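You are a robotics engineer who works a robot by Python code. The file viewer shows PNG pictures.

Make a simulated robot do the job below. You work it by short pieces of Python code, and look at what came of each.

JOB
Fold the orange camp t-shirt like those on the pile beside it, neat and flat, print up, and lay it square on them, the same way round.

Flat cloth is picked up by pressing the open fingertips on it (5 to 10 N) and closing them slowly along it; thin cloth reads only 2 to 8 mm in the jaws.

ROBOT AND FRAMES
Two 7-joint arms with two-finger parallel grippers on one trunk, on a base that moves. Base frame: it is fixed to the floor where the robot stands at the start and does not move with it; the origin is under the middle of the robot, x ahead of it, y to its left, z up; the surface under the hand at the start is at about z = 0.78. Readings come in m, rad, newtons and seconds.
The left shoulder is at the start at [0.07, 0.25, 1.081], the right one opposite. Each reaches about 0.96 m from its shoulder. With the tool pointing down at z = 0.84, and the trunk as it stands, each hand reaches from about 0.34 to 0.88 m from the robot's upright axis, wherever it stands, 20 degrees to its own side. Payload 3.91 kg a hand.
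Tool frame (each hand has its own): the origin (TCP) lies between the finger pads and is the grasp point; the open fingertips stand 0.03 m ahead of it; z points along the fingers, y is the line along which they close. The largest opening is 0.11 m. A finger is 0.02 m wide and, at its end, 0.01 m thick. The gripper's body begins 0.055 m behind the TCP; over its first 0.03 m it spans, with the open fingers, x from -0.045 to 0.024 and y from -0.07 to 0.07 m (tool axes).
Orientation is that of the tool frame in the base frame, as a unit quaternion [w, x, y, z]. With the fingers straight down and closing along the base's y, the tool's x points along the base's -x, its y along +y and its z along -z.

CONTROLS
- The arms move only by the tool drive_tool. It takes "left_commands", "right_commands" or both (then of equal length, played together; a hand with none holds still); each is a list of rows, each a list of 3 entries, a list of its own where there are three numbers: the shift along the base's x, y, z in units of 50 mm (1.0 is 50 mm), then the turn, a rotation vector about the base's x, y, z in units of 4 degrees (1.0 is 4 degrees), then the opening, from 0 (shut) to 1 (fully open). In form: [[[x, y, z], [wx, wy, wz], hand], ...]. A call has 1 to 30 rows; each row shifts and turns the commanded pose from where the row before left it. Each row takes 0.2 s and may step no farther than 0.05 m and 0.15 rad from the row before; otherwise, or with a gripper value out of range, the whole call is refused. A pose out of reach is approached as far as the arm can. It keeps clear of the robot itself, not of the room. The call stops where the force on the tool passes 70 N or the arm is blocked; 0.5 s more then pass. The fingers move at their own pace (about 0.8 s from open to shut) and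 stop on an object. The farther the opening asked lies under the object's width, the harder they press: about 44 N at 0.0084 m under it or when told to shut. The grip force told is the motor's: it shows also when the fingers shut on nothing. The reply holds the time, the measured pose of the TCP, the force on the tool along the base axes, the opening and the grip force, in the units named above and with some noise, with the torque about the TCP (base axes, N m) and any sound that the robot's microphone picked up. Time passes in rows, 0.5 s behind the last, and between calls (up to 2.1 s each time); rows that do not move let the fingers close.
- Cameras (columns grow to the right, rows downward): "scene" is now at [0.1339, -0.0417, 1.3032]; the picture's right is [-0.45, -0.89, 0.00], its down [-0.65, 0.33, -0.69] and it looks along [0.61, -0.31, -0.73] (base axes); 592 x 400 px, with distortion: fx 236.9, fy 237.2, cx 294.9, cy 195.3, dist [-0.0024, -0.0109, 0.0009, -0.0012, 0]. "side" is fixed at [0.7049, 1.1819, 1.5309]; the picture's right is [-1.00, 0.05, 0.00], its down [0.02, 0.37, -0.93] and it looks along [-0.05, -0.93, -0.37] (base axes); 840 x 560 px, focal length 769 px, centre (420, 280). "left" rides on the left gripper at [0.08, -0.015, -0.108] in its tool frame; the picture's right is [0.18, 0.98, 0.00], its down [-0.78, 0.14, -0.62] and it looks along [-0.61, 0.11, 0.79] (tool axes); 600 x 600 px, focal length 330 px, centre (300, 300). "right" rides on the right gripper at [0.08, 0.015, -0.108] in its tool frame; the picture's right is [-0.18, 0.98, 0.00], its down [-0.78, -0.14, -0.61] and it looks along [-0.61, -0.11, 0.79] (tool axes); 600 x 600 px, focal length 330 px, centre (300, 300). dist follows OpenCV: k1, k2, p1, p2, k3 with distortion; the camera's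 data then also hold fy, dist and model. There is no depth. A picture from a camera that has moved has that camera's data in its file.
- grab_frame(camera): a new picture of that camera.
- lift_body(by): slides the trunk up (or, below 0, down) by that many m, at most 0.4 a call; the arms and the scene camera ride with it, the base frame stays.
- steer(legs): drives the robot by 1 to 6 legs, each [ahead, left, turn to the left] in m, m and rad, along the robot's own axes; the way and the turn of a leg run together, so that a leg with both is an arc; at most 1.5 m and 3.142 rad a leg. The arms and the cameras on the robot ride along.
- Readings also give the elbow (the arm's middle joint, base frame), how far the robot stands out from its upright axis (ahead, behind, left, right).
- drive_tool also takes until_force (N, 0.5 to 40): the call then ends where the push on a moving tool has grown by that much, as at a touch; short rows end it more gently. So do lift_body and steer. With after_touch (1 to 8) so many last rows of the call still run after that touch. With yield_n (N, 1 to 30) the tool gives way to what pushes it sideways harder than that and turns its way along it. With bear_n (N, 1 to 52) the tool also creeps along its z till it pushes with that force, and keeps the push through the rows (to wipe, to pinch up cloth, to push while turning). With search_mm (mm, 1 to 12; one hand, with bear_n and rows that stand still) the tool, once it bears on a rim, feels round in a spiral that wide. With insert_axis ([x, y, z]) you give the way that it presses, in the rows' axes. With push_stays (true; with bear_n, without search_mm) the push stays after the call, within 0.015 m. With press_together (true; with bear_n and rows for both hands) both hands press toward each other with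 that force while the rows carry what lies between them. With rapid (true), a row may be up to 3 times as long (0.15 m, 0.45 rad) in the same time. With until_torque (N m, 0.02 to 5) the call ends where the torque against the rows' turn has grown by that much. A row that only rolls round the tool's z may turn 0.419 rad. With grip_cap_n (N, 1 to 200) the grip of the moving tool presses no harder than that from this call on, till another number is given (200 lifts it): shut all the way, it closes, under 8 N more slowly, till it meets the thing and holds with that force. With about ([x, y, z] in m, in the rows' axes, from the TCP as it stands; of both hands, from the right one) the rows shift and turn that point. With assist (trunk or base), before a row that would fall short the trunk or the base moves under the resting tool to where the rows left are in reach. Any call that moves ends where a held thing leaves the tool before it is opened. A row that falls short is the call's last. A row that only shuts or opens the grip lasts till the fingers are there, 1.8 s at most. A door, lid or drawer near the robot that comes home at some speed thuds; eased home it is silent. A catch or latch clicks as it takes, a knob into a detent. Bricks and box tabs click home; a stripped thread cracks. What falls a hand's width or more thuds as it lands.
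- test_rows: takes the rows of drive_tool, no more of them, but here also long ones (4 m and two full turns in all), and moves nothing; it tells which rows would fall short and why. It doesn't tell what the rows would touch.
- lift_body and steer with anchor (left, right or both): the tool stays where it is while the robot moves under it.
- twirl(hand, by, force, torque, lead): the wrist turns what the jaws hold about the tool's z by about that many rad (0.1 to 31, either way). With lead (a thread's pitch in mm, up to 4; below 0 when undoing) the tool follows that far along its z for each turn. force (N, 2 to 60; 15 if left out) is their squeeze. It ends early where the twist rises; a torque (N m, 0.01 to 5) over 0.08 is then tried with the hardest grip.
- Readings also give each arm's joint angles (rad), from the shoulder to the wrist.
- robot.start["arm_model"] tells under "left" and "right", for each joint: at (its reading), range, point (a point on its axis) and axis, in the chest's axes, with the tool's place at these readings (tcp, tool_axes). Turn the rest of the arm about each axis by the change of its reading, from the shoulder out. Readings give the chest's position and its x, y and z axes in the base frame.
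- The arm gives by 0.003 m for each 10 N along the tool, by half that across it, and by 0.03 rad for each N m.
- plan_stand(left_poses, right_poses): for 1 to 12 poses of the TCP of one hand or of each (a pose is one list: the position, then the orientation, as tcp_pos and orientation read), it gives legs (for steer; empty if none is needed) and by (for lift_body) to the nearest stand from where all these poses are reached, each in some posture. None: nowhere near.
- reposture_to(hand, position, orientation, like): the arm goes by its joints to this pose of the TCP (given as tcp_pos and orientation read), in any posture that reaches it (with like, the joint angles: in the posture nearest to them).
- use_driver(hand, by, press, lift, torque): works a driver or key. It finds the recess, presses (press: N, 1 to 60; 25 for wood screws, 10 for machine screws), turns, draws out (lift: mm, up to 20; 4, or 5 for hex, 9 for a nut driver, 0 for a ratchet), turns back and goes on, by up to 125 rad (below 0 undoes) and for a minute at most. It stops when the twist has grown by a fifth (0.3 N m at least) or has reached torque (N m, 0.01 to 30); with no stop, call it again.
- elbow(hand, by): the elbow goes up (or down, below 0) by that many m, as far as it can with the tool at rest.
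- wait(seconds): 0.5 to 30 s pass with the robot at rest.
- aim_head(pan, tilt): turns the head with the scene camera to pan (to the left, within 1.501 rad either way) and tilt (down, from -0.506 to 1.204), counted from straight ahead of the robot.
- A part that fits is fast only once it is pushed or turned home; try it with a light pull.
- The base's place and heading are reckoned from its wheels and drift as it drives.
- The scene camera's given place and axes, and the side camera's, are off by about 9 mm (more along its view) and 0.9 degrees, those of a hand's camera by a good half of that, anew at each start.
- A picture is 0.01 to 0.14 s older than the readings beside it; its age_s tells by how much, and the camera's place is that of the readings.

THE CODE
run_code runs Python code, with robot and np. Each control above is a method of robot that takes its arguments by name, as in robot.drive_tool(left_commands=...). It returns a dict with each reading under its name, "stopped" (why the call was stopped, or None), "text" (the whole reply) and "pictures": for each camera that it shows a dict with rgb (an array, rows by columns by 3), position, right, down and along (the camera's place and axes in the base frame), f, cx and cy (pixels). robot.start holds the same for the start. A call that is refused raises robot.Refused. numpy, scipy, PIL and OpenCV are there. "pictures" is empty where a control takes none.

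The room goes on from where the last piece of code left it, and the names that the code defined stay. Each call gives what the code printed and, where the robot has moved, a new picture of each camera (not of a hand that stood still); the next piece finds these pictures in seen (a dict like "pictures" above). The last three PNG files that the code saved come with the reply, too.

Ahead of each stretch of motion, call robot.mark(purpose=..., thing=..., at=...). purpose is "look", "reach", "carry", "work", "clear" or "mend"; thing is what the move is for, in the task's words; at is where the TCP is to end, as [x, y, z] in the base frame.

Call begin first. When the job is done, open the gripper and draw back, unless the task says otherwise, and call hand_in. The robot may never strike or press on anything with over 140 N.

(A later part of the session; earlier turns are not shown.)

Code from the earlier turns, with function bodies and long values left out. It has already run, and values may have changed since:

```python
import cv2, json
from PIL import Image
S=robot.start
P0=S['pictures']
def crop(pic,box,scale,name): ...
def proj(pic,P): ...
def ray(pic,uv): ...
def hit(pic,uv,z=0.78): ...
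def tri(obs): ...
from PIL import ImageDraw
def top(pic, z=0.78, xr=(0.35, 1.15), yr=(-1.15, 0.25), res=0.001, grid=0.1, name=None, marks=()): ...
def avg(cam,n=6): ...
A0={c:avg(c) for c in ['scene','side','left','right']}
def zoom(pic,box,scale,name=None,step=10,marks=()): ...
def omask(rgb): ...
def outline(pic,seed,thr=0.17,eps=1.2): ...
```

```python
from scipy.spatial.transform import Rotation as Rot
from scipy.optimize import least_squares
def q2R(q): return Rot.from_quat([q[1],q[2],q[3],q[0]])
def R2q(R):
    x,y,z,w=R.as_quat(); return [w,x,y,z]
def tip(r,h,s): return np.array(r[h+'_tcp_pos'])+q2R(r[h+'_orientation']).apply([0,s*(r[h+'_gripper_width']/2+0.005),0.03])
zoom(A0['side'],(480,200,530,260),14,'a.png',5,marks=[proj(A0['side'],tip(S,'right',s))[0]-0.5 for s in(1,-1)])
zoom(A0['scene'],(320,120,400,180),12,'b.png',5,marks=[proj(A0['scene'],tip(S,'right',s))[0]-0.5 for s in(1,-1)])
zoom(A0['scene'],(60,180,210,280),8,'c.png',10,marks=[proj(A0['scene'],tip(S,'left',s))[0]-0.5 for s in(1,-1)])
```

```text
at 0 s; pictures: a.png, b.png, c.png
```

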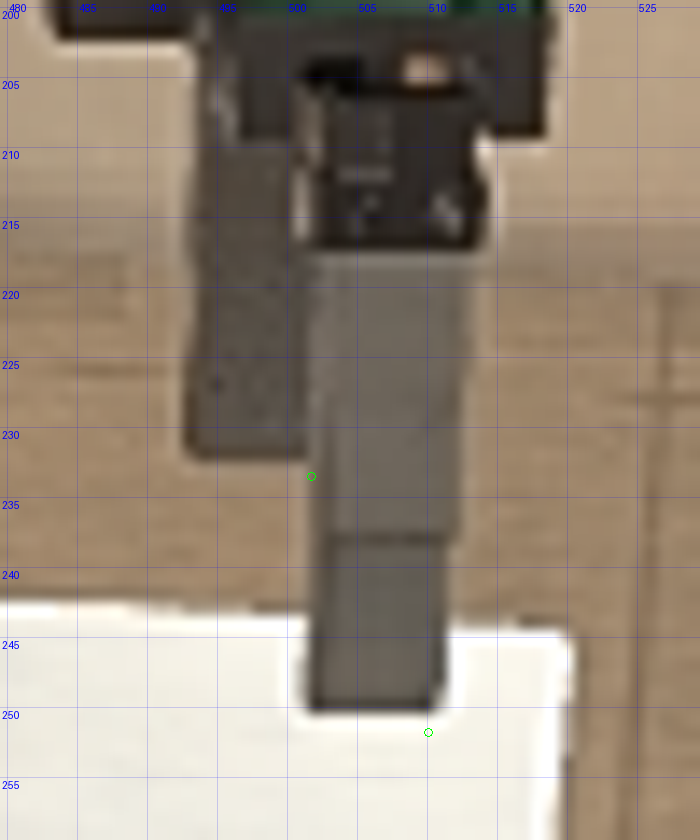

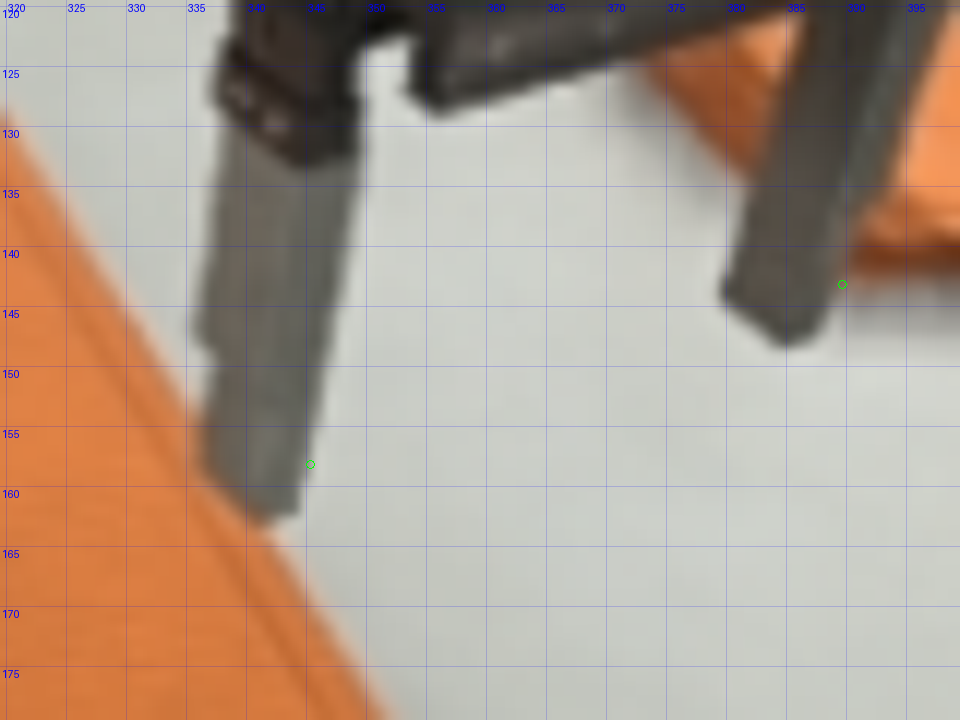

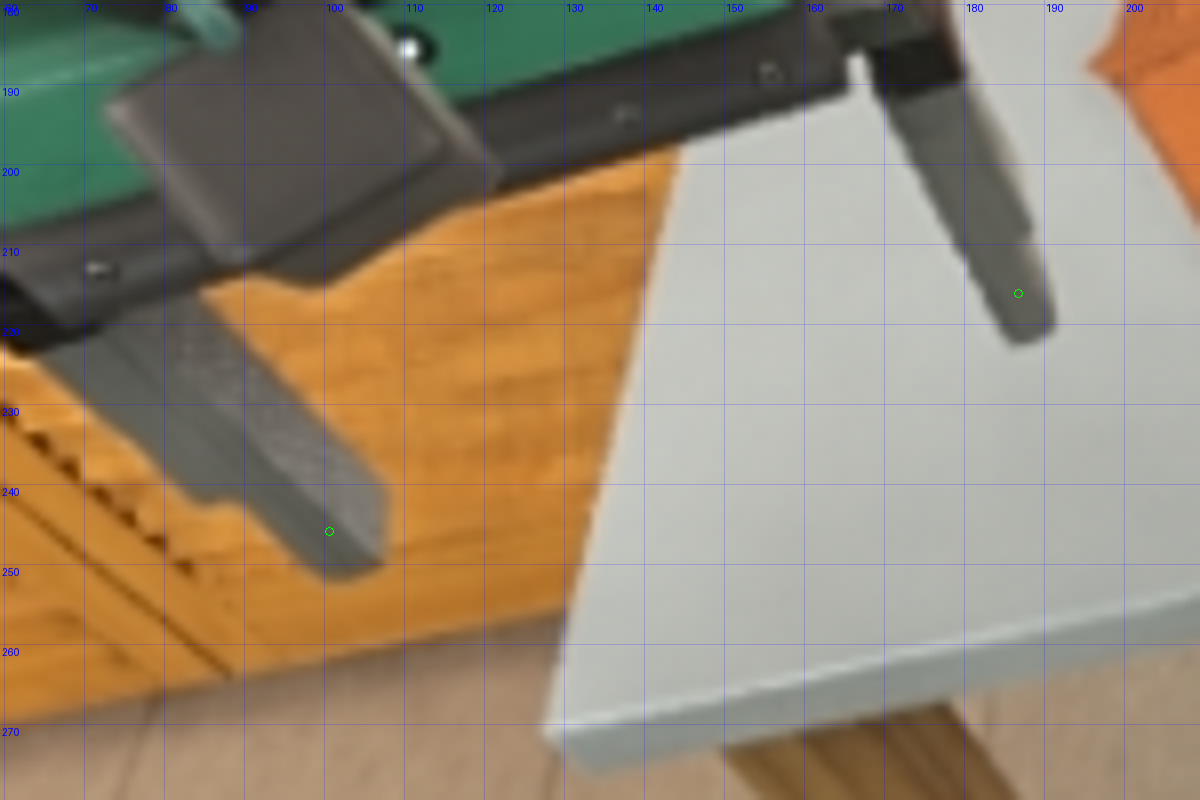

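```python
def adj(pic,d):
    # d: rotation (cam axes), translation (cam axes)
    p=dict(pic); M=np.stack([pic['right'],pic['down'],pic['along']],1)
    U,_,Vt=np.linalg.svd(M); M=U@Vt
    M2=M@Rot.from_rotvec(d[:3]).as_matrix()
    p['right'],p['down'],p['along']=M2.T; p['position']=pic['position']+M@d[3:]
    return p
obs={ # name: height above table, views
'slvN':(0.004,{'scene':(239.5,237),'side':(488.5,400.3),'right':(593,153.9),'left':(165,200.3)}),
'slvN2':(0.004,{'scene':(273,212.2),'side':(462.1,372.2),'right':(473.6,210.3),'left':(68.8,218.3)}),
'pitN':(0.003,{'scene':(266.2,204.2),'side':(442.4,375.5),'right':(475.2,239.1),'left':(84,247.6)}),
'hemN':(0.003,{'scene':(355.8,186.8),'side':(457.3,315),'right':(227.4,235.0)}),
'hemF':(0.003,{'scene':(320,129.2),'side':(308.5,304.4)}),
'pitF':(0.003,{'scene':(250.5,138.8),'side':(266.4,361.6)}),
'slvF2':(0.004,{'scene':(252.3,132),'side':(250,355.6)}),
'slvF':(0.004,{'scene':(227.5,128.3),'side':(204.4,377.3)}),
'colN':(0.003,{'scene':(195.4,187.8),'side':(357.5,425.6),'right':(588.5,322.5),'left':(225,357)}),
'colF':(0.003,{'scene':(196.3,165.3),'side':(295,420.4)}),
'tNL':(0,{'scene':(127.7,270.8),'side':(494.5,493),'left':(390,255)}),
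'tFL':(0,{'scene':(160.5,134.8),'side':(122.3,456.5)}),
'tFR':(0,{'side':(319,233.7)}),
'tNR':(0,{'side':(520,244.5)}),
}
tips=[('scene',tip(S,'right',1),(340.3,160)),('scene',tip(S,'right',-1),(384,145.7)),('scene',tip(S,'left',-1),(188,218)),('scene',tip(S,'left',1),(103,246.5)),
      ('side',tip(S,'right',1),(506.3,249.7)),('side',tip(S,'right',-1),(497.2,231.7))]
cams=['scene','side','left','right']; names=list(obs)
def unpack(x): return {c:x[6*i:6*i+6] for i,c in enumerate(cams)},x[24],{n:x[25+2*i:27+2*i] for i,n in enumerate(names)}
def res(x):
    D,zt,pts=unpack(x); r=[]; C={c:adj(A0[c],D[c]) for c in cams}
    for c in cams:
        s=1 if c in('scene','side') else 0.6
        r+=list(D[c][:3]/(np.radians(0.6)*s))+list(D[c][3:]/(0.007*s))
    r.append((zt-0.78)/0.005)
    for n,(h,o) in obs.items():
        for c,uv in o.items(): r+=list((proj(C[c],[*pts[n],zt+h])[0]-0.5-uv)/0.8)
    for c,P,uv in tips: r+=list((proj(C[c],P)[0]-0.5-uv)/1.8)
    a=pts['tFL']-pts['tNL'];b=pts['tFR']-pts['tNR'];c_=pts['tNR']-pts['tNL']
    r+=list((a-b)/0.002)+[a@c_/0.002]
    return np.array(r)
x0=np.r_[np.zeros(24),0.78,np.concatenate([hit(A0['side'],obs[n][1]['side'])[:2] for n in names])]
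so=least_squares(res,x0); D,zt,pts=unpack(so.x)
print(zt,so.cost,{c:np.round(D[c],4) for c in cams}); print({n:np.round(p,4) for n,p in pts.items()}); print(np.round(res(so.x),1))
ev=(pts['tNL']-pts['tNR']); L=np.linalg.norm(ev); ev/=L; eu=np.array([ev[1],-ev[0]]); print(L,np.degrees(np.arctan2(eu[1],eu[0])))
for n,p in pts.items(): print(n,np.round([(p-pts['tNL'])@eu,(p-pts['tNL'])@ev],3))
```

```text
0.77853712607923 16.7802777022643 {'scene': array([ 0.0065, -0.0014, -0.0049,  0.0081, -0.0005, -0.0154]), 'side': array([-0.0036,  0.0037, -0.0013,  0.0007, -0.002 ,  0.0029]), 'left': array([ 0.0042, -0.0064,  0.0103, -0.0042, -0.0014,  0.004 ]), 'right': array([ 0.0006,  0.0041,  0.0031,  0.0073,  0.0019, -0.0007])}
{'slvN': array([ 0.5026, -0.0767]), 'slvN2': array([ 0.5426, -0.1877]), 'pitN': array([ 0.5812, -0.1802]), 'hemN': array([ 0.5221, -0.4697]), 'hemF': array([ 0.8775, -0.5476]), 'pitF': array([ 0.9411, -0.2566]), 'slvF2': array([ 0.979 , -0.2811]), 'slvF': array([ 1.0558, -0.1941]), 'colN': array([ 0.7487, -0.003 ]), 'colF': array([ 0.861 , -0.0275]), 'tNL': array([0.5306, 0.1952]), 'tFL': array([1.1389, 0.0666]), 'tFR': array([ 0.89  , -1.1059]), 'tNR': array([ 0.2823, -0.9772])}
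[ 0.6 -0.1 -0.5  1.2 -0.1 -2.2 -0.3  0.4 -0.1  0.1 -0.3  0.4  0.7 -1.
  1.6 -1.  -0.3  1.   0.1  0.6  0.5  1.7  0.5 -0.2 -0.3  1.3 -0.1  0.1
 -0.   0.2  0.1  0.3  0.1  0.2 -0.1 -1.   0.3 -0.  -0.1  0.1 -0.5 -0.4
  0.2  0.2 -0.4  0.3  0.1 -0.4  0.1  0.4 -0.1  0.1  0.1  0.1  0.1  0.3
 -0.4  0.   0.5 -0.3 -0.7  0.2 -0.1  0.6  0.1 -0.1  0.6 -0.2 -0.   0.
 -0.2 -0.7 -0.1 -0.6  0.1 -0.3 -0.1  0.1 -0.9 -0.4  0.4 -0.1 -0.5 -0.1
  1.2  0.3 -0.2 -0.3  0.9 -0.2 -0.4  0.3 -0.1 -0.3  0.   0.2 -0.3  0.2
  0.7  0.   0.7 -0.9 -0.8  0.4 -1.   0.5  0.2  0.9  0.   0.3  0.  -0.1]
1.1984589804550874 -11.959551890950332
slvN [ 0.029 -0.272]
slvN2 [ 0.091 -0.372]
pitN [ 0.127 -0.357]
hemN [ 0.129 -0.652]
hemF [ 0.493 -0.655]
pitF [ 0.495 -0.357]
slvF2 [ 0.537 -0.373]
slvF [ 0.594 -0.272]
colN [ 0.254 -0.149]
colF [ 0.369 -0.149]
tNL [0. 0.]
tFL [0.622 0.   ]
tFR [ 0.621 -1.198]
tNR [ 0.    -1.198]
at 0 s; pictures: none, as the robot has not moved
```

```python
ZT=float(zt); O=np.array([*pts['tNL'],ZT]); EU=np.array([*eu,0]); EV=np.array([*ev,0]); EZ=np.array([0,0,1.])
def W(u,v,h=0): 
    u,v,h=np.broadcast_arrays(u,v,h); return O+u[...,None]*EU+v[...,None]*EV+h[...,None]*EZ
def T(P): d=np.asarray(P)-O; return np.stack([d@EU,d@EV,d@EZ],-1)
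def cal(p,c): return adj(p,D[c])
C0={c:cal(A0[c],c) for c in cams}
def ttop(pic,h=0.003,ur=(-0.05,0.7),vr=(-1.25,0.05),res=0.001,grid=0.05,name=None,marks=(),polys=()):
    us=np.arange(ur[1],ur[0],-res);vs=np.arange(vr[1],vr[0],-res)
    U,V=np.meshgrid(us,vs,indexing='ij')
    uv,dz=proj(pic,W(U,V,h)); uv=uv-0.5; uv[dz<0.02]=-10
    out=cv2.remap(pic['rgb'],uv[...,0].astype(np.float32),uv[...,1].astype(np.float32),cv2.INTER_CUBIC)
    im=Image.fromarray(out);dr=ImageDraw.Draw(im,'RGBA')
    if grid:
        for x in np.arange(np.ceil(ur[0]/grid)*grid,ur[1],grid):
            r=(ur[1]-x)/res; dr.line([(0,r),(im.width,r)],fill=(0,0,255,50)); dr.text((2,r),'%.2f'%x,fill=(0,0,255,255))
        for y in np.arange(np.ceil(vr[0]/grid)*grid,vr[1],grid):
            c=(vr[1]-y)/res; dr.line([(c,0),(c,im.height)],fill=(0,0,255,50)); dr.text((c+2,2),'%.2f'%y,fill=(0,0,255,255))
    for m in marks:
        r=(ur[1]-m[0])/res;c=(vr[1]-m[1])/res; dr.ellipse([c-3,r-3,c+3,r+3],outline=(0,255,0,255))
    for pl in polys:
        q=[((vr[1]-m[1])/res,(ur[1]-m[0])/res) for m in pl]; dr.line(q+q[:1],fill=(0,200,0,255))
    if name: im.save(name)
    return im
def hcat(ims,name):
    w=sum(i.width for i in ims);h=max(i.height for i in ims);o=Image.new('RGB',(w,h));x=0
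    for i in ims:o.paste(i,(x,0));x+=i.width
    o.save(name)
def TH(pic,uv,h=0.003): return T(hit(pic,np.array(uv)+0.5,ZT+h))
zoom(A0['side'],(305,225,425,285),11,'a.png',10)
ttop(C0['side'],ur=(0,0.65),vr=(-0.75,-0.05),res=0.0006,name='b.png')
hcat([ttop(C0[c],h=0.04,ur=(0.25,0.65),vr=(-1.22,-0.88),res=0.0007) for c in('scene','side','right')],'c.png')
```

```text
at 0 s; pictures: a.png, b.png, c.png
```

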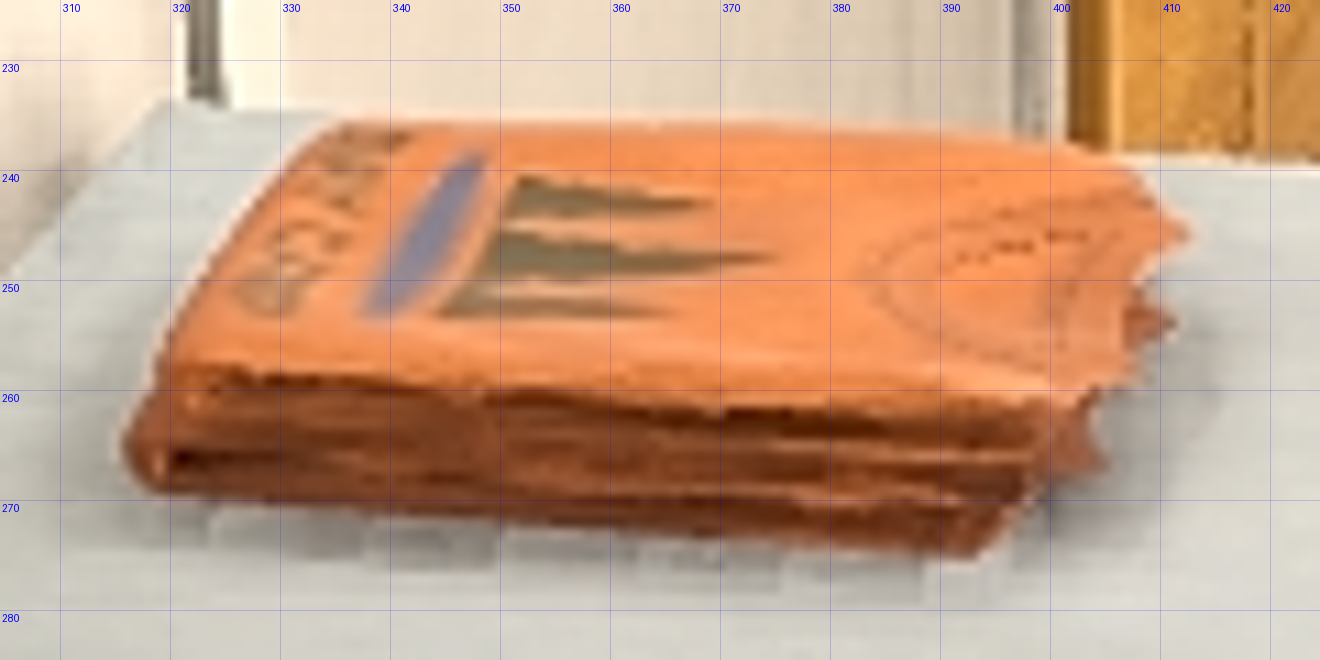

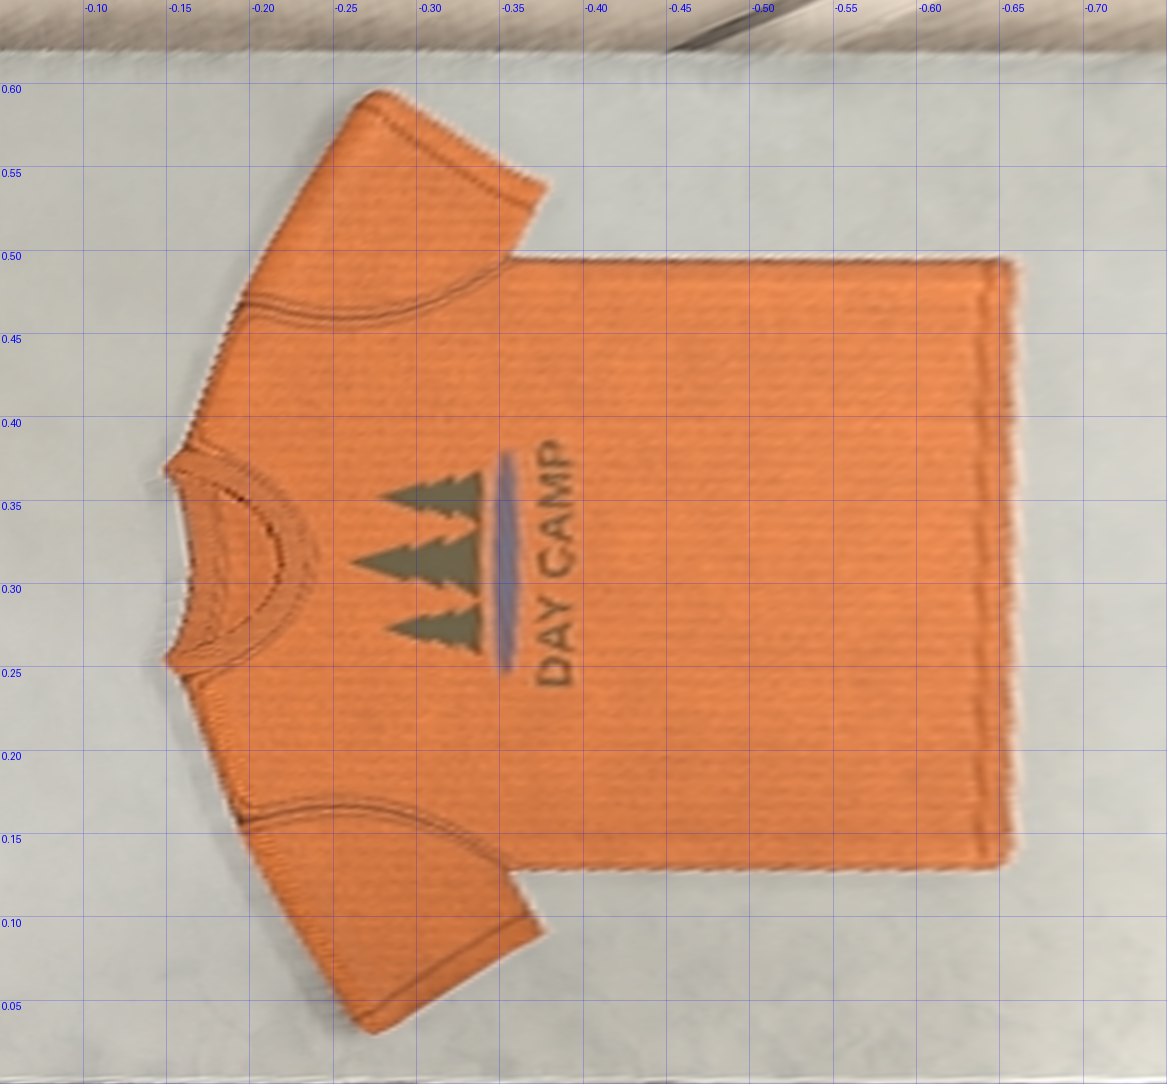

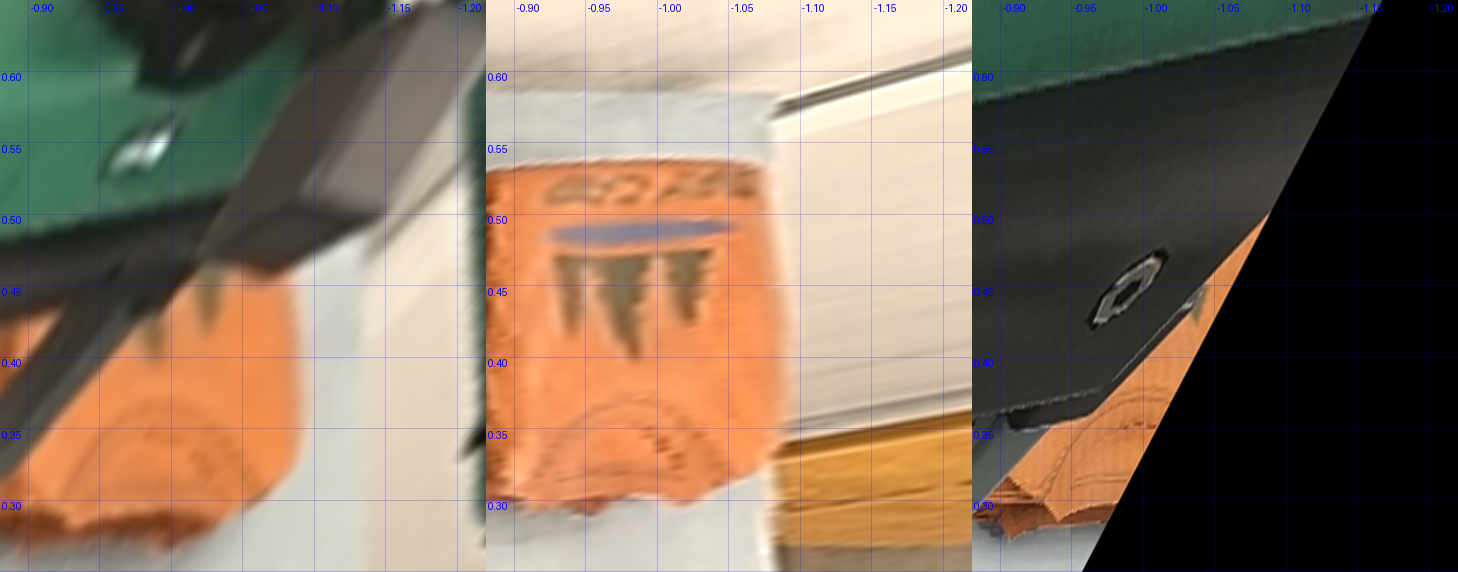

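```python
zoom(A0['scene'],(365,100,445,155),15,'a.png',5)
for uv in [(393,275.3),(318.5,269.2),(355,272)]: print('bottom left edge',TH(C0['side'],uv,0.002))
# arm model
AM=S['arm_model']
def fk(h,q):
    m=AM[h]; R=np.eye(3); t=np.zeros(3); pts_=[];ax=[]
    for i in range(7):
        p=R@np.array(m['point'][i])+t; a=R@np.array(m['axis'][i]); a/=np.linalg.norm(a)
        pts_.append(p);ax.append(a)
        Ri=Rot.from_rotvec(a*(q[i]-m['at'][i])).as_matrix()
        R=Ri@R; t=Ri@(t-p)+p
    return R@np.array(m['tcp'])+t, R@np.array(m['tool_axes']).T, np.array(pts_), np.array(ax)
print(fk('left',S['left_joint angles'])[:2])
crop(A0['side'],(560,40,840,560),2,'b.png')
```

```text
bottom left edge [ 0.32738982 -0.88299738  0.002     ]
bottom left edge [ 0.53622534 -0.89532899  0.002     ]
bottom left edge [ 0.433207   -0.89060168  0.002     ]
(array([ 0.41187614,  0.06696683, -0.04043577]), array([[-9.99901152e-01, -1.23513340e-05,  9.89738760e-03],
       [-5.83155144e-06,  1.00000083e+00,  7.59077474e-04],
       [-9.89725624e-03,  7.73806058e-04, -9.99999743e-01]]))
at 0 s; pictures: a.png, b.png
```

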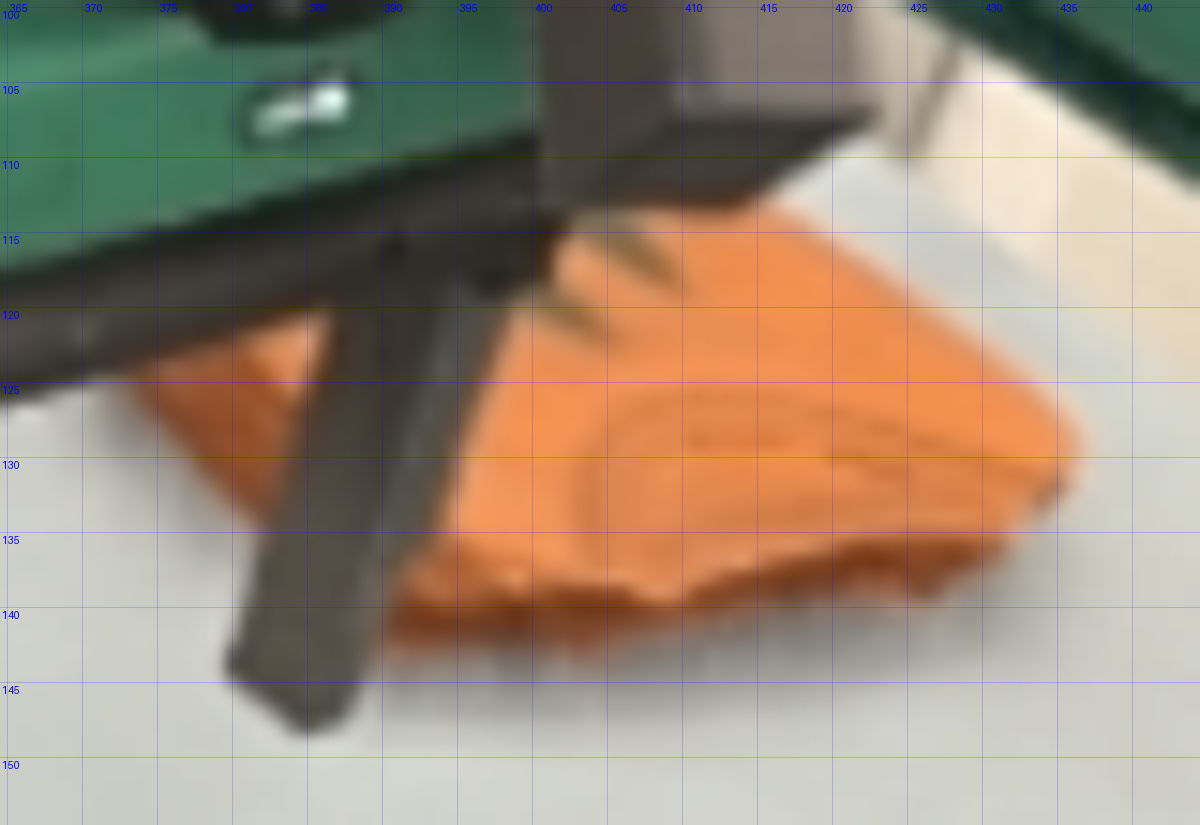

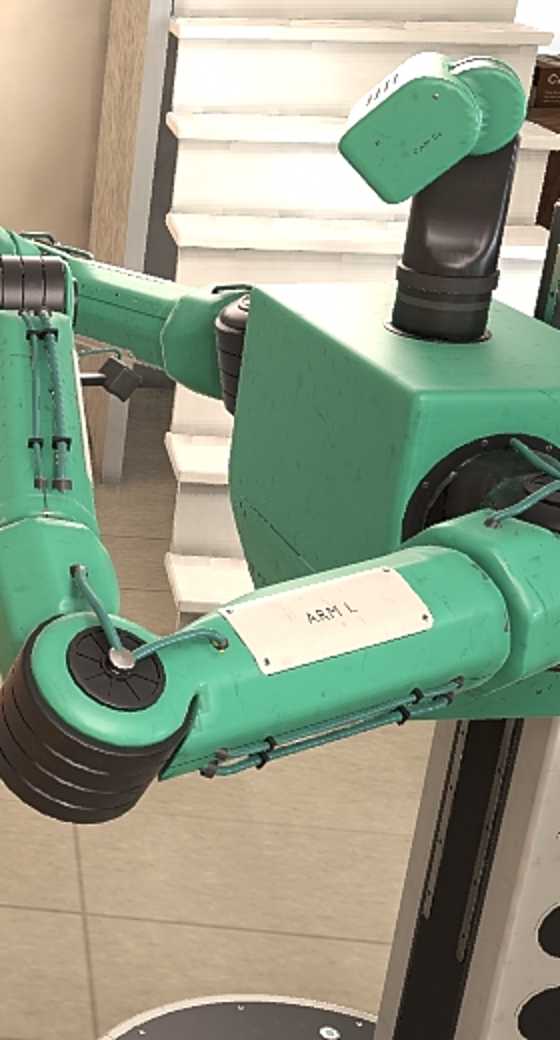

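```python
for a,b in [((406.5,122.8),(376,248)),((410.7,119.5),(369.7,243)),((408.8,139.7),(403.7,260.5)),((430.5,135.5),(412.7,246))]:
    p,e=tri([(C0['scene'],np.array(a)+.5),(C0['side'],np.array(b)+.5)]); print(np.round(T(p),3),np.round(e,4))
for uv in [(436.5,129),(428,121.5),(417,114)]: print([np.round(TH(C0['scene'],uv,h),3) for h in (0.025,0.032)])
for uv in [(373.5,125),(381.5,134.5)]: print(np.round(TH(C0['scene'],uv,0.002),3))
def ik(h,p,R,q0,qpref=None,iters=60):
    m=AM[h]; lo,hi=np.array(m['range']).T; q=np.array(q0,float)
    mid=(lo+hi)/2; half=(hi-lo)/2
    for it in range(iters):
        P,Rq,pts_,ax=fk(h,q)
        e=np.r_[p-P,0.3*Rot.from_matrix(R@Rq.T).as_rotvec()]
        J=np.vstack([np.cross(ax,P-pts_).T,0.3*ax.T])
        Ji=J.T@np.linalg.inv(J@J.T+1e-4*np.eye(6))
        g=-((q-mid)/half)**5*0.05
        dq=Ji@e+(np.eye(7)-Ji@J)@g
        dq*=min(1,0.2/np.abs(dq).max()); q=np.clip(q+dq,lo,hi)
    return q,np.linalg.norm(e),pts_
def toolR(yaw,tilt=0,axis=None):
    # table axes (u,v,h): yaw about vertical from 'x toward -u'; tilt: fingers swing toward +u (deg)
    R0=np.array([[-1,0,0],[0,1,0],[0,0,-1.]])
    R=Rot.from_euler('z',yaw,degrees=True).as_matrix()@R0
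    ax=np.array([0,-1.,0]) if axis is None else np.array(axis,float)
    return Rot.from_rotvec(ax*np.radians(tilt)).as_matrix()@R
def sim(h,path,bu,bv,cz,q0):
    q=q0
    for (u,v,hh,yaw,tilt) in path:
        R=toolR(yaw,tilt); p=np.array([u-bu,v-bv,ZT+hh-cz])-0.03*R[:,2]
        q,e,pp=ik(h,p,R,q); print(h,(u,v,hh,yaw,tilt),'err %.3f'%e,np.round(q,2),'elbow',np.round(pp[3]+[bu,bv,cz-ZT],2))
    return q
for yl,yr in [(90,90),(-90,-90)]:
  for h,v,y in [('left',-0.197,yl),('right',-0.64,yr)]:
    sim(h,[(0.25,v,0.15,y/2,0),(0.411,v,0,y,0),(0.45,v,0.2,y,20),(0.5,v,0.42,y,45),(0.3,v,0.21,y,45),(0.11,v,0.01,y,45),(0.08,v,0.05,y,45),(0.48,v,0,y,0),(0.13,v,0.02,y,30)],-0.36,-0.42,1.18,S[h+'_joint angles'])
```

```text
[ 0.397 -0.998  0.036] [0.0008 0.0008]
[ 0.423 -1.036  0.035] [0.0011 0.0011]
[ 0.312 -0.961  0.016] [0.0006 0.0006]
[ 0.3   -1.046  0.029] [0.0008 0.0008]
[array([ 0.341, -1.107,  0.025]), array([ 0.332, -1.096,  0.032])]
[array([ 0.403, -1.111,  0.025]), array([ 0.393, -1.101,  0.032])]
[array([ 0.473, -1.105,  0.025]), array([ 0.462, -1.094,  0.032])]
[ 0.469 -0.893  0.002]
[ 0.391 -0.889  0.002]
left (0.25, -0.197, 0.15, 45.0, 0) err 0.000 [ 1.41  0.74 -1.44  1.68  1.46 -1.61  1.71] elbow [0.01 0.09 0.36]
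left (0.411, -0.197, 0, 90, 0) err 0.000 [ 1.26  0.33 -1.42  0.77  1.33 -1.4   2.01] elbow [ 0.07 -0.06  0.29]
left (0.45, -0.197, 0.2, 90, 20) err 0.000 [ 1.46  0.5  -1.36  1.14  1.21 -1.4   2.21] elbow [0.07 0.   0.37]
left (0.5, -0.197, 0.42, 90, 45) err 0.000 [ 1.65  0.5  -1.23  1.18  1.01 -1.32  2.22] elbow [0.07 0.   0.44]
left (0.3, -0.197, 0.21, 90, 45) err 0.000 [ 1.05  0.81 -1.03  2.03  0.63 -1.45  2.6 ] elbow [-0.04  0.11  0.27]
left (0.11, -0.197, 0.01, 90, 45) err 0.000 [ 0.05  0.76 -0.68  2.32 -0.03 -1.32  2.55] elbow [-0.26  0.1   0.11]
left (0.08, -0.197, 0.05, 90, 45) err 0.000 [-0.17  0.51 -0.39  2.46 -0.05 -1.43  2.21] elbow [-0.33  0.02  0.05]
left (0.48, -0.197, 0, 90, 0) err 0.023 [ 1.23  0.02 -0.48  0.23  0.44 -1.43  1.66] elbow [ 0.1  -0.19  0.32]
left (0.13, -0.197, 0.02, 90, 30) err 0.000 [ 0.07  0.42 -0.36  2.25  0.19 -1.67  2.1 ] elbow [-0.25 -0.01  0.04]
right (0.25, -0.64, 0.15, 45.0, 0) err 0.000 [ 1.49  0.74 -1.55  1.68 -1.63  1.55 -3.  ] elbow [ 0.01 -0.92  0.38]
right (0.411, -0.64, 0, 90, 0) err 0.375 [ 1.36  0.33 -1.68  0.78 -1.58  1.3  -3.  ] elbow [ 0.08 -0.78  0.32]
right (0.45, -0.64, 0.2, 90, 20) err 0.307 [ 1.71  0.49 -1.84  1.15 -1.59  1.16 -3.  ] elbow [ 0.07 -0.84  0.45]
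right (0.5, -0.64, 0.42, 90, 45) err 0.279 [ 2.07  0.47 -2.03  1.19 -1.6   0.93 -3.  ] elbow [ 0.03 -0.84  0.57]
right (0.3, -0.64, 0.21, 90, 45) err 0.000 [ 2.13  0.69 -2.39  2.03 -2.31  0.86 -3.  ] elbow [-0.02 -0.91  0.56]
right (0.11, -0.64, 0.01, 90, 45) err 0.072 [ 1.58  0.74 -2.47  2.33 -2.86  1.31 -2.54] elbow [ 0.01 -0.93  0.39]
right (0.08, -0.64, 0.05, 90, 45) err 0.063 [ 1.61  0.8  -2.45  2.47 -2.86  1.39 -2.59] elbow [-0.01 -0.95  0.4 ]
right (0.48, -0.64, 0, 90, 0) err 0.482 [ 1.35  0.02 -1.82  0.11 -1.32  1.3  -3.  ] elbow [ 0.1  -0.67  0.31]
right (0.13, -0.64, 0.02, 90, 30) err 0.000 [ 1.66  0.81 -2.32  2.25 -2.6   1.08 -2.86] elbow [-0.01 -0.95  0.41]
left (0.25, -0.197, 0.15, -45.0, 0) err 0.000 [ 1.41  0.74 -1.44  1.68  1.46 -1.61  0.14] elbow [0.01 0.09 0.36]
left (0.411, -0.197, 0, -90, 0) err 0.000 [ 1.28  0.33 -1.47  0.77  1.37 -1.38 -1.12] elbow [ 0.08 -0.06  0.29]
left (0.45, -0.197, 0.2, -90, 20) err 0.000 [ 1.5   0.5  -1.43  1.14  1.27 -1.36 -0.92] elbow [0.07 0.01 0.38]
left (0.5, -0.197, 0.42, -90, 45) err 0.000 [ 1.72  0.51 -1.36  1.18  1.1  -1.26 -0.89] elbow [0.06 0.01 0.46]
left (0.3, -0.197, 0.21, -90, 45) err 0.000 [ 1.4   0.89 -1.46  2.03  0.73 -1.29 -0.34] elbow [-0.03  0.13  0.36]
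left (0.11, -0.197, 0.01, -90, 45) err 0.000 [ 0.81  1.   -1.58  2.32  0.03 -1.32 -0.  ] elbow [-0.12  0.16  0.24]
left (0.08, -0.197, 0.05, -90, 45) err 0.000 [ 0.74  1.04 -1.47  2.46  0.05 -1.43 -0.06] elbow [-0.14  0.17  0.24]
left (0.48, -0.197, 0, -90, 0) err 0.022 [ 1.3   0.1  -1.32  0.28  1.28 -1.35 -1.39] elbow [ 0.1  -0.19  0.31]
left (0.13, -0.197, 0.02, -90, 30) err 0.000 [ 0.91  0.97 -1.44  2.25  0.51 -1.35 -0.21] elbow [-0.1   0.15  0.26]
right (0.25, -0.64, 0.15, -45.0, 0) err 0.000 [ 1.44  0.74 -1.47  1.68 -1.67  1.59 -1.43] elbow [ 0.01 -0.92  0.36]
right (0.411, -0.64, 0, -90, 0) err 0.000 [ 1.31  0.33 -1.55  0.77 -1.69  1.35 -1.12] elbow [ 0.08 -0.78  0.3 ]
right (0.45, -0.64, 0.2, -90, 20) err 0.000 [ 1.58  0.51 -1.58  1.15 -1.77  1.29 -0.9 ] elbow [ 0.07 -0.84  0.41]
right (0.5, -0.64, 0.42, -90, 45) err 0.000 [ 1.83  0.52 -1.57  1.18 -1.91  1.17 -0.84] elbow [ 0.05 -0.85  0.5 ]
right (0.3, -0.64, 0.21, -90, 45) err 0.000 [ 1.57  0.89 -1.67  2.03 -2.38  1.21 -0.25] elbow [-0.03 -0.97  0.4 ]
right (0.11, -0.64, 0.01, -90, 45) err 0.081 [ 1.19  0.95 -2.    2.34 -2.86  1.33  0.24] elbow [-0.07 -0.98  0.3 ]
right (0.08, -0.64, 0.05, -90, 45) err 0.071 [ 1.24  0.99 -2.02  2.47 -2.86  1.42  0.23] elbow [-0.07 -0.99  0.32]
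right (0.48, -0.64, 0, -90, 0) err 0.024 [ 1.35  0.08 -1.71  0.24 -1.46  1.31 -1.41] elbow [ 0.09 -0.64  0.31]
right (0.13, -0.64, 0.02, -90, 30) err 0.000 [ 1.22  0.96 -1.8   2.25 -2.61  1.25 -0.03] elbow [-0.06 -0.99  0.31]
at 0 s; pictures: none, as the robot has not moved
```

```python
def leg_to(r,bu,bv,dyaw=0):
    x,y,th=r['robot x, y, heading']; tgt=W(bu,bv)[:2]; th2=np.arctan2(EU[1],EU[0])+dyaw
    d=tgt-[x,y]; d=np.array([[np.cos(th),np.sin(th)],[-np.sin(th),np.cos(th)]])@d; a=th2-th
    V=np.eye(2) if abs(a)<1e-6 else np.array([[np.sin(a),-(1-np.cos(a))],[1-np.cos(a),np.sin(a)]])/a
    return [float(z) for z in (*np.linalg.solve(V,d),a)]
leg=leg_to(S,-0.32,-0.42); print(leg)
robot.mark(purpose='reach',thing='orange camp t-shirt',at=W(0.415,-0.197,0.03).tolist())
R_=robot.steer(legs=[leg]); print(R_['text'])
R_=robot.aim_head(pan=-0.12,tilt=0.8); print(R_['text'])
```

```text
[0.14481141603787118, -0.1344108738878473, -0.20773355756019712]
time: 2.2
left_tcp_pos: [0.5513, -0.1709, 1.0375]
left_orientation: [0.001, 0.101, 0.995, 0.002]
left_force: [-0.2, 0.0, 0.2]
left_moment: [-0.01, -0.03, 0.0]
left_gripper_width: 0.11
left_grasp_force: 0.1
left_joint angles: [1.513, 0.424, -1.07, 2.101, 1.772, -2.009, 1.709]
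left_elbow: [0.6409, 0.151, 1.0689]
right_tcp_pos: [0.4801, -0.605, 1.0283]
right_orientation: [-0.003, 0.105, 0.994, -0.002]
right_force: [0.2, 0.1, -0.2]
right_moment: [-0.01, 0.03, -0.01]
right_gripper_width: 0.11
right_grasp_force: 0.1
right_joint angles: [1.34, 1.239, -0.881, 2.129, -1.377, 2.012, -2.231]
right_elbow: [0.21, -0.8029, 1.0601]
trunk travel left (down, up): [-0.516, 0.424]
robot x, y, heading: [0.1274, -0.149, -0.205]
stands out: [0.51, 0.29, 0.48, 0.7]
chest position: [0.1308, -0.1506, 1.0808]
chest axes: [[0.9791, -0.2033, -0.0032], [0.2033, 0.9791, 0.0009], [0.0029, -0.0016, 1.0]]
head pan, tilt: [-0.468, 0.808]
time: 3.4
left_tcp_pos: [0.5515, -0.171, 1.0374]
left_orientation: [0.001, 0.101, 0.995, 0.002]
left_force: [0.2, -0.1, 0.2]
left_moment: [0.0, 0.03, 0.0]
left_gripper_width: 0.11
left_grasp_force: 0.1
left_joint angles: [1.513, 0.424, -1.07, 2.101, 1.772, -2.009, 1.709]
left_elbow: [0.6409, 0.151, 1.0689]
right_tcp_pos: [0.4803, -0.6052, 1.0281]
right_orientation: [-0.003, 0.105, 0.994, -0.002]
right_force: [0.0, 0.1, 0.0]
right_moment: [-0.02, 0.01, 0.0]
right_gripper_width: 0.11
right_grasp_force: 0.0
right_joint angles: [1.34, 1.239, -0.881, 2.128, -1.379, 2.012, -2.231]
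right_elbow: [0.21, -0.8029, 1.0601]
trunk travel left (down, up): [-0.516, 0.424]
robot x, y, heading: [0.1273, -0.1488, -0.205]
stands out: [0.51, 0.29, 0.48, 0.7]
chest position: [0.1309, -0.1507, 1.0808]
chest axes: [[0.9791, -0.2032, -0.0034], [0.2032, 0.9791, 0.0012], [0.0031, -0.0018, 1.0]]
head pan, tilt: [-0.122, 0.798]
at 3 s; pictures: scene, right, left, side
```

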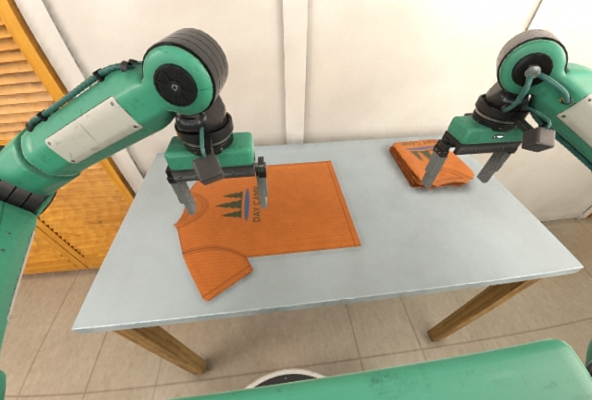

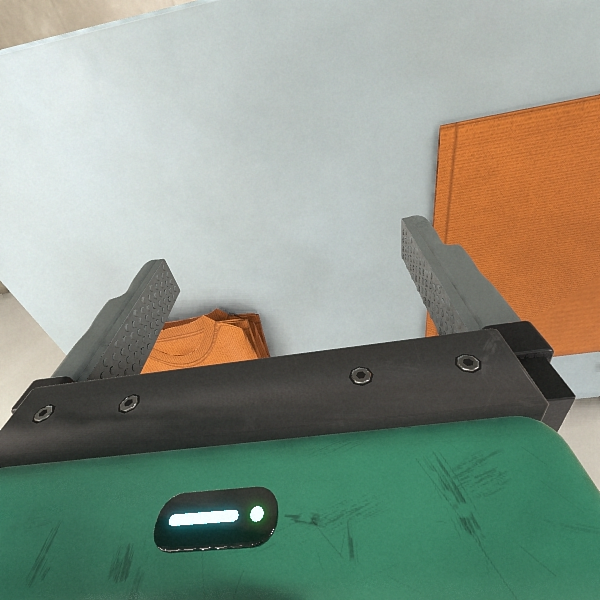

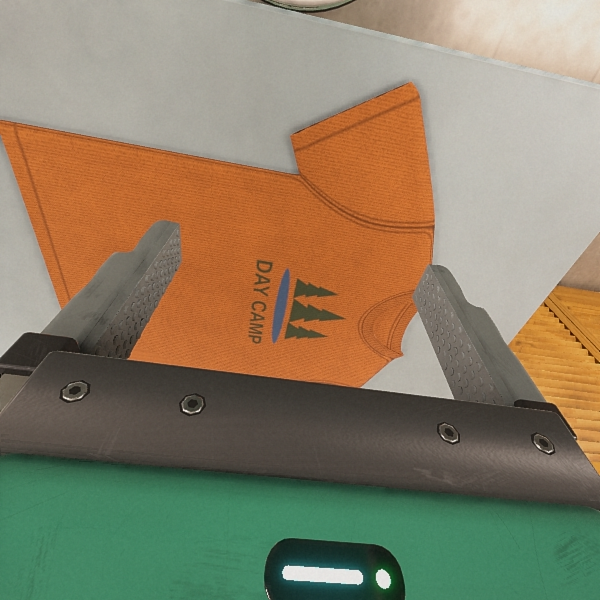

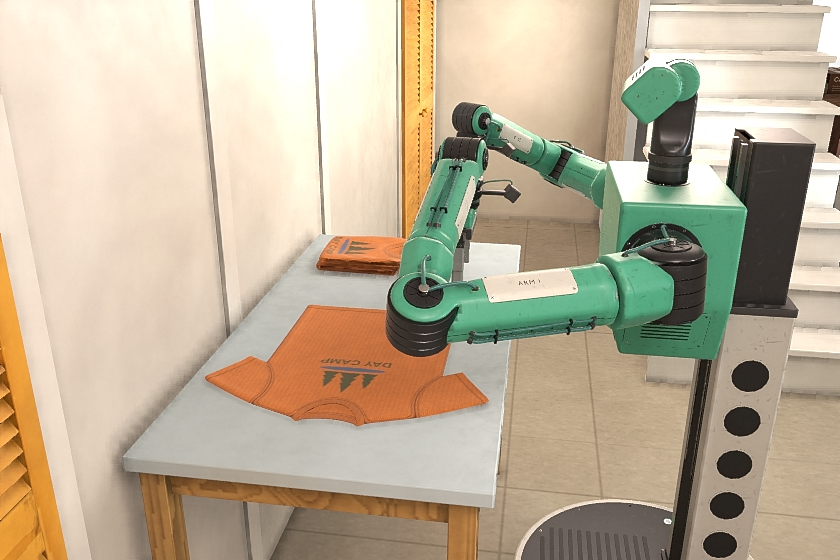

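```python
A1={c:avg(c,4) for c in cams}; C1={c:cal(A1[c],c) for c in cams}
mk=[T([*p,ZT])[:2] for p in pts.values()]
ttop(C1['scene'],name='a.png',marks=mk);ttop(C1['left'],name='b.png',marks=mk);ttop(C1['right'],name='c.png',marks=mk)
```

```text
at 3 s; pictures: a.png, b.png, c.png
```

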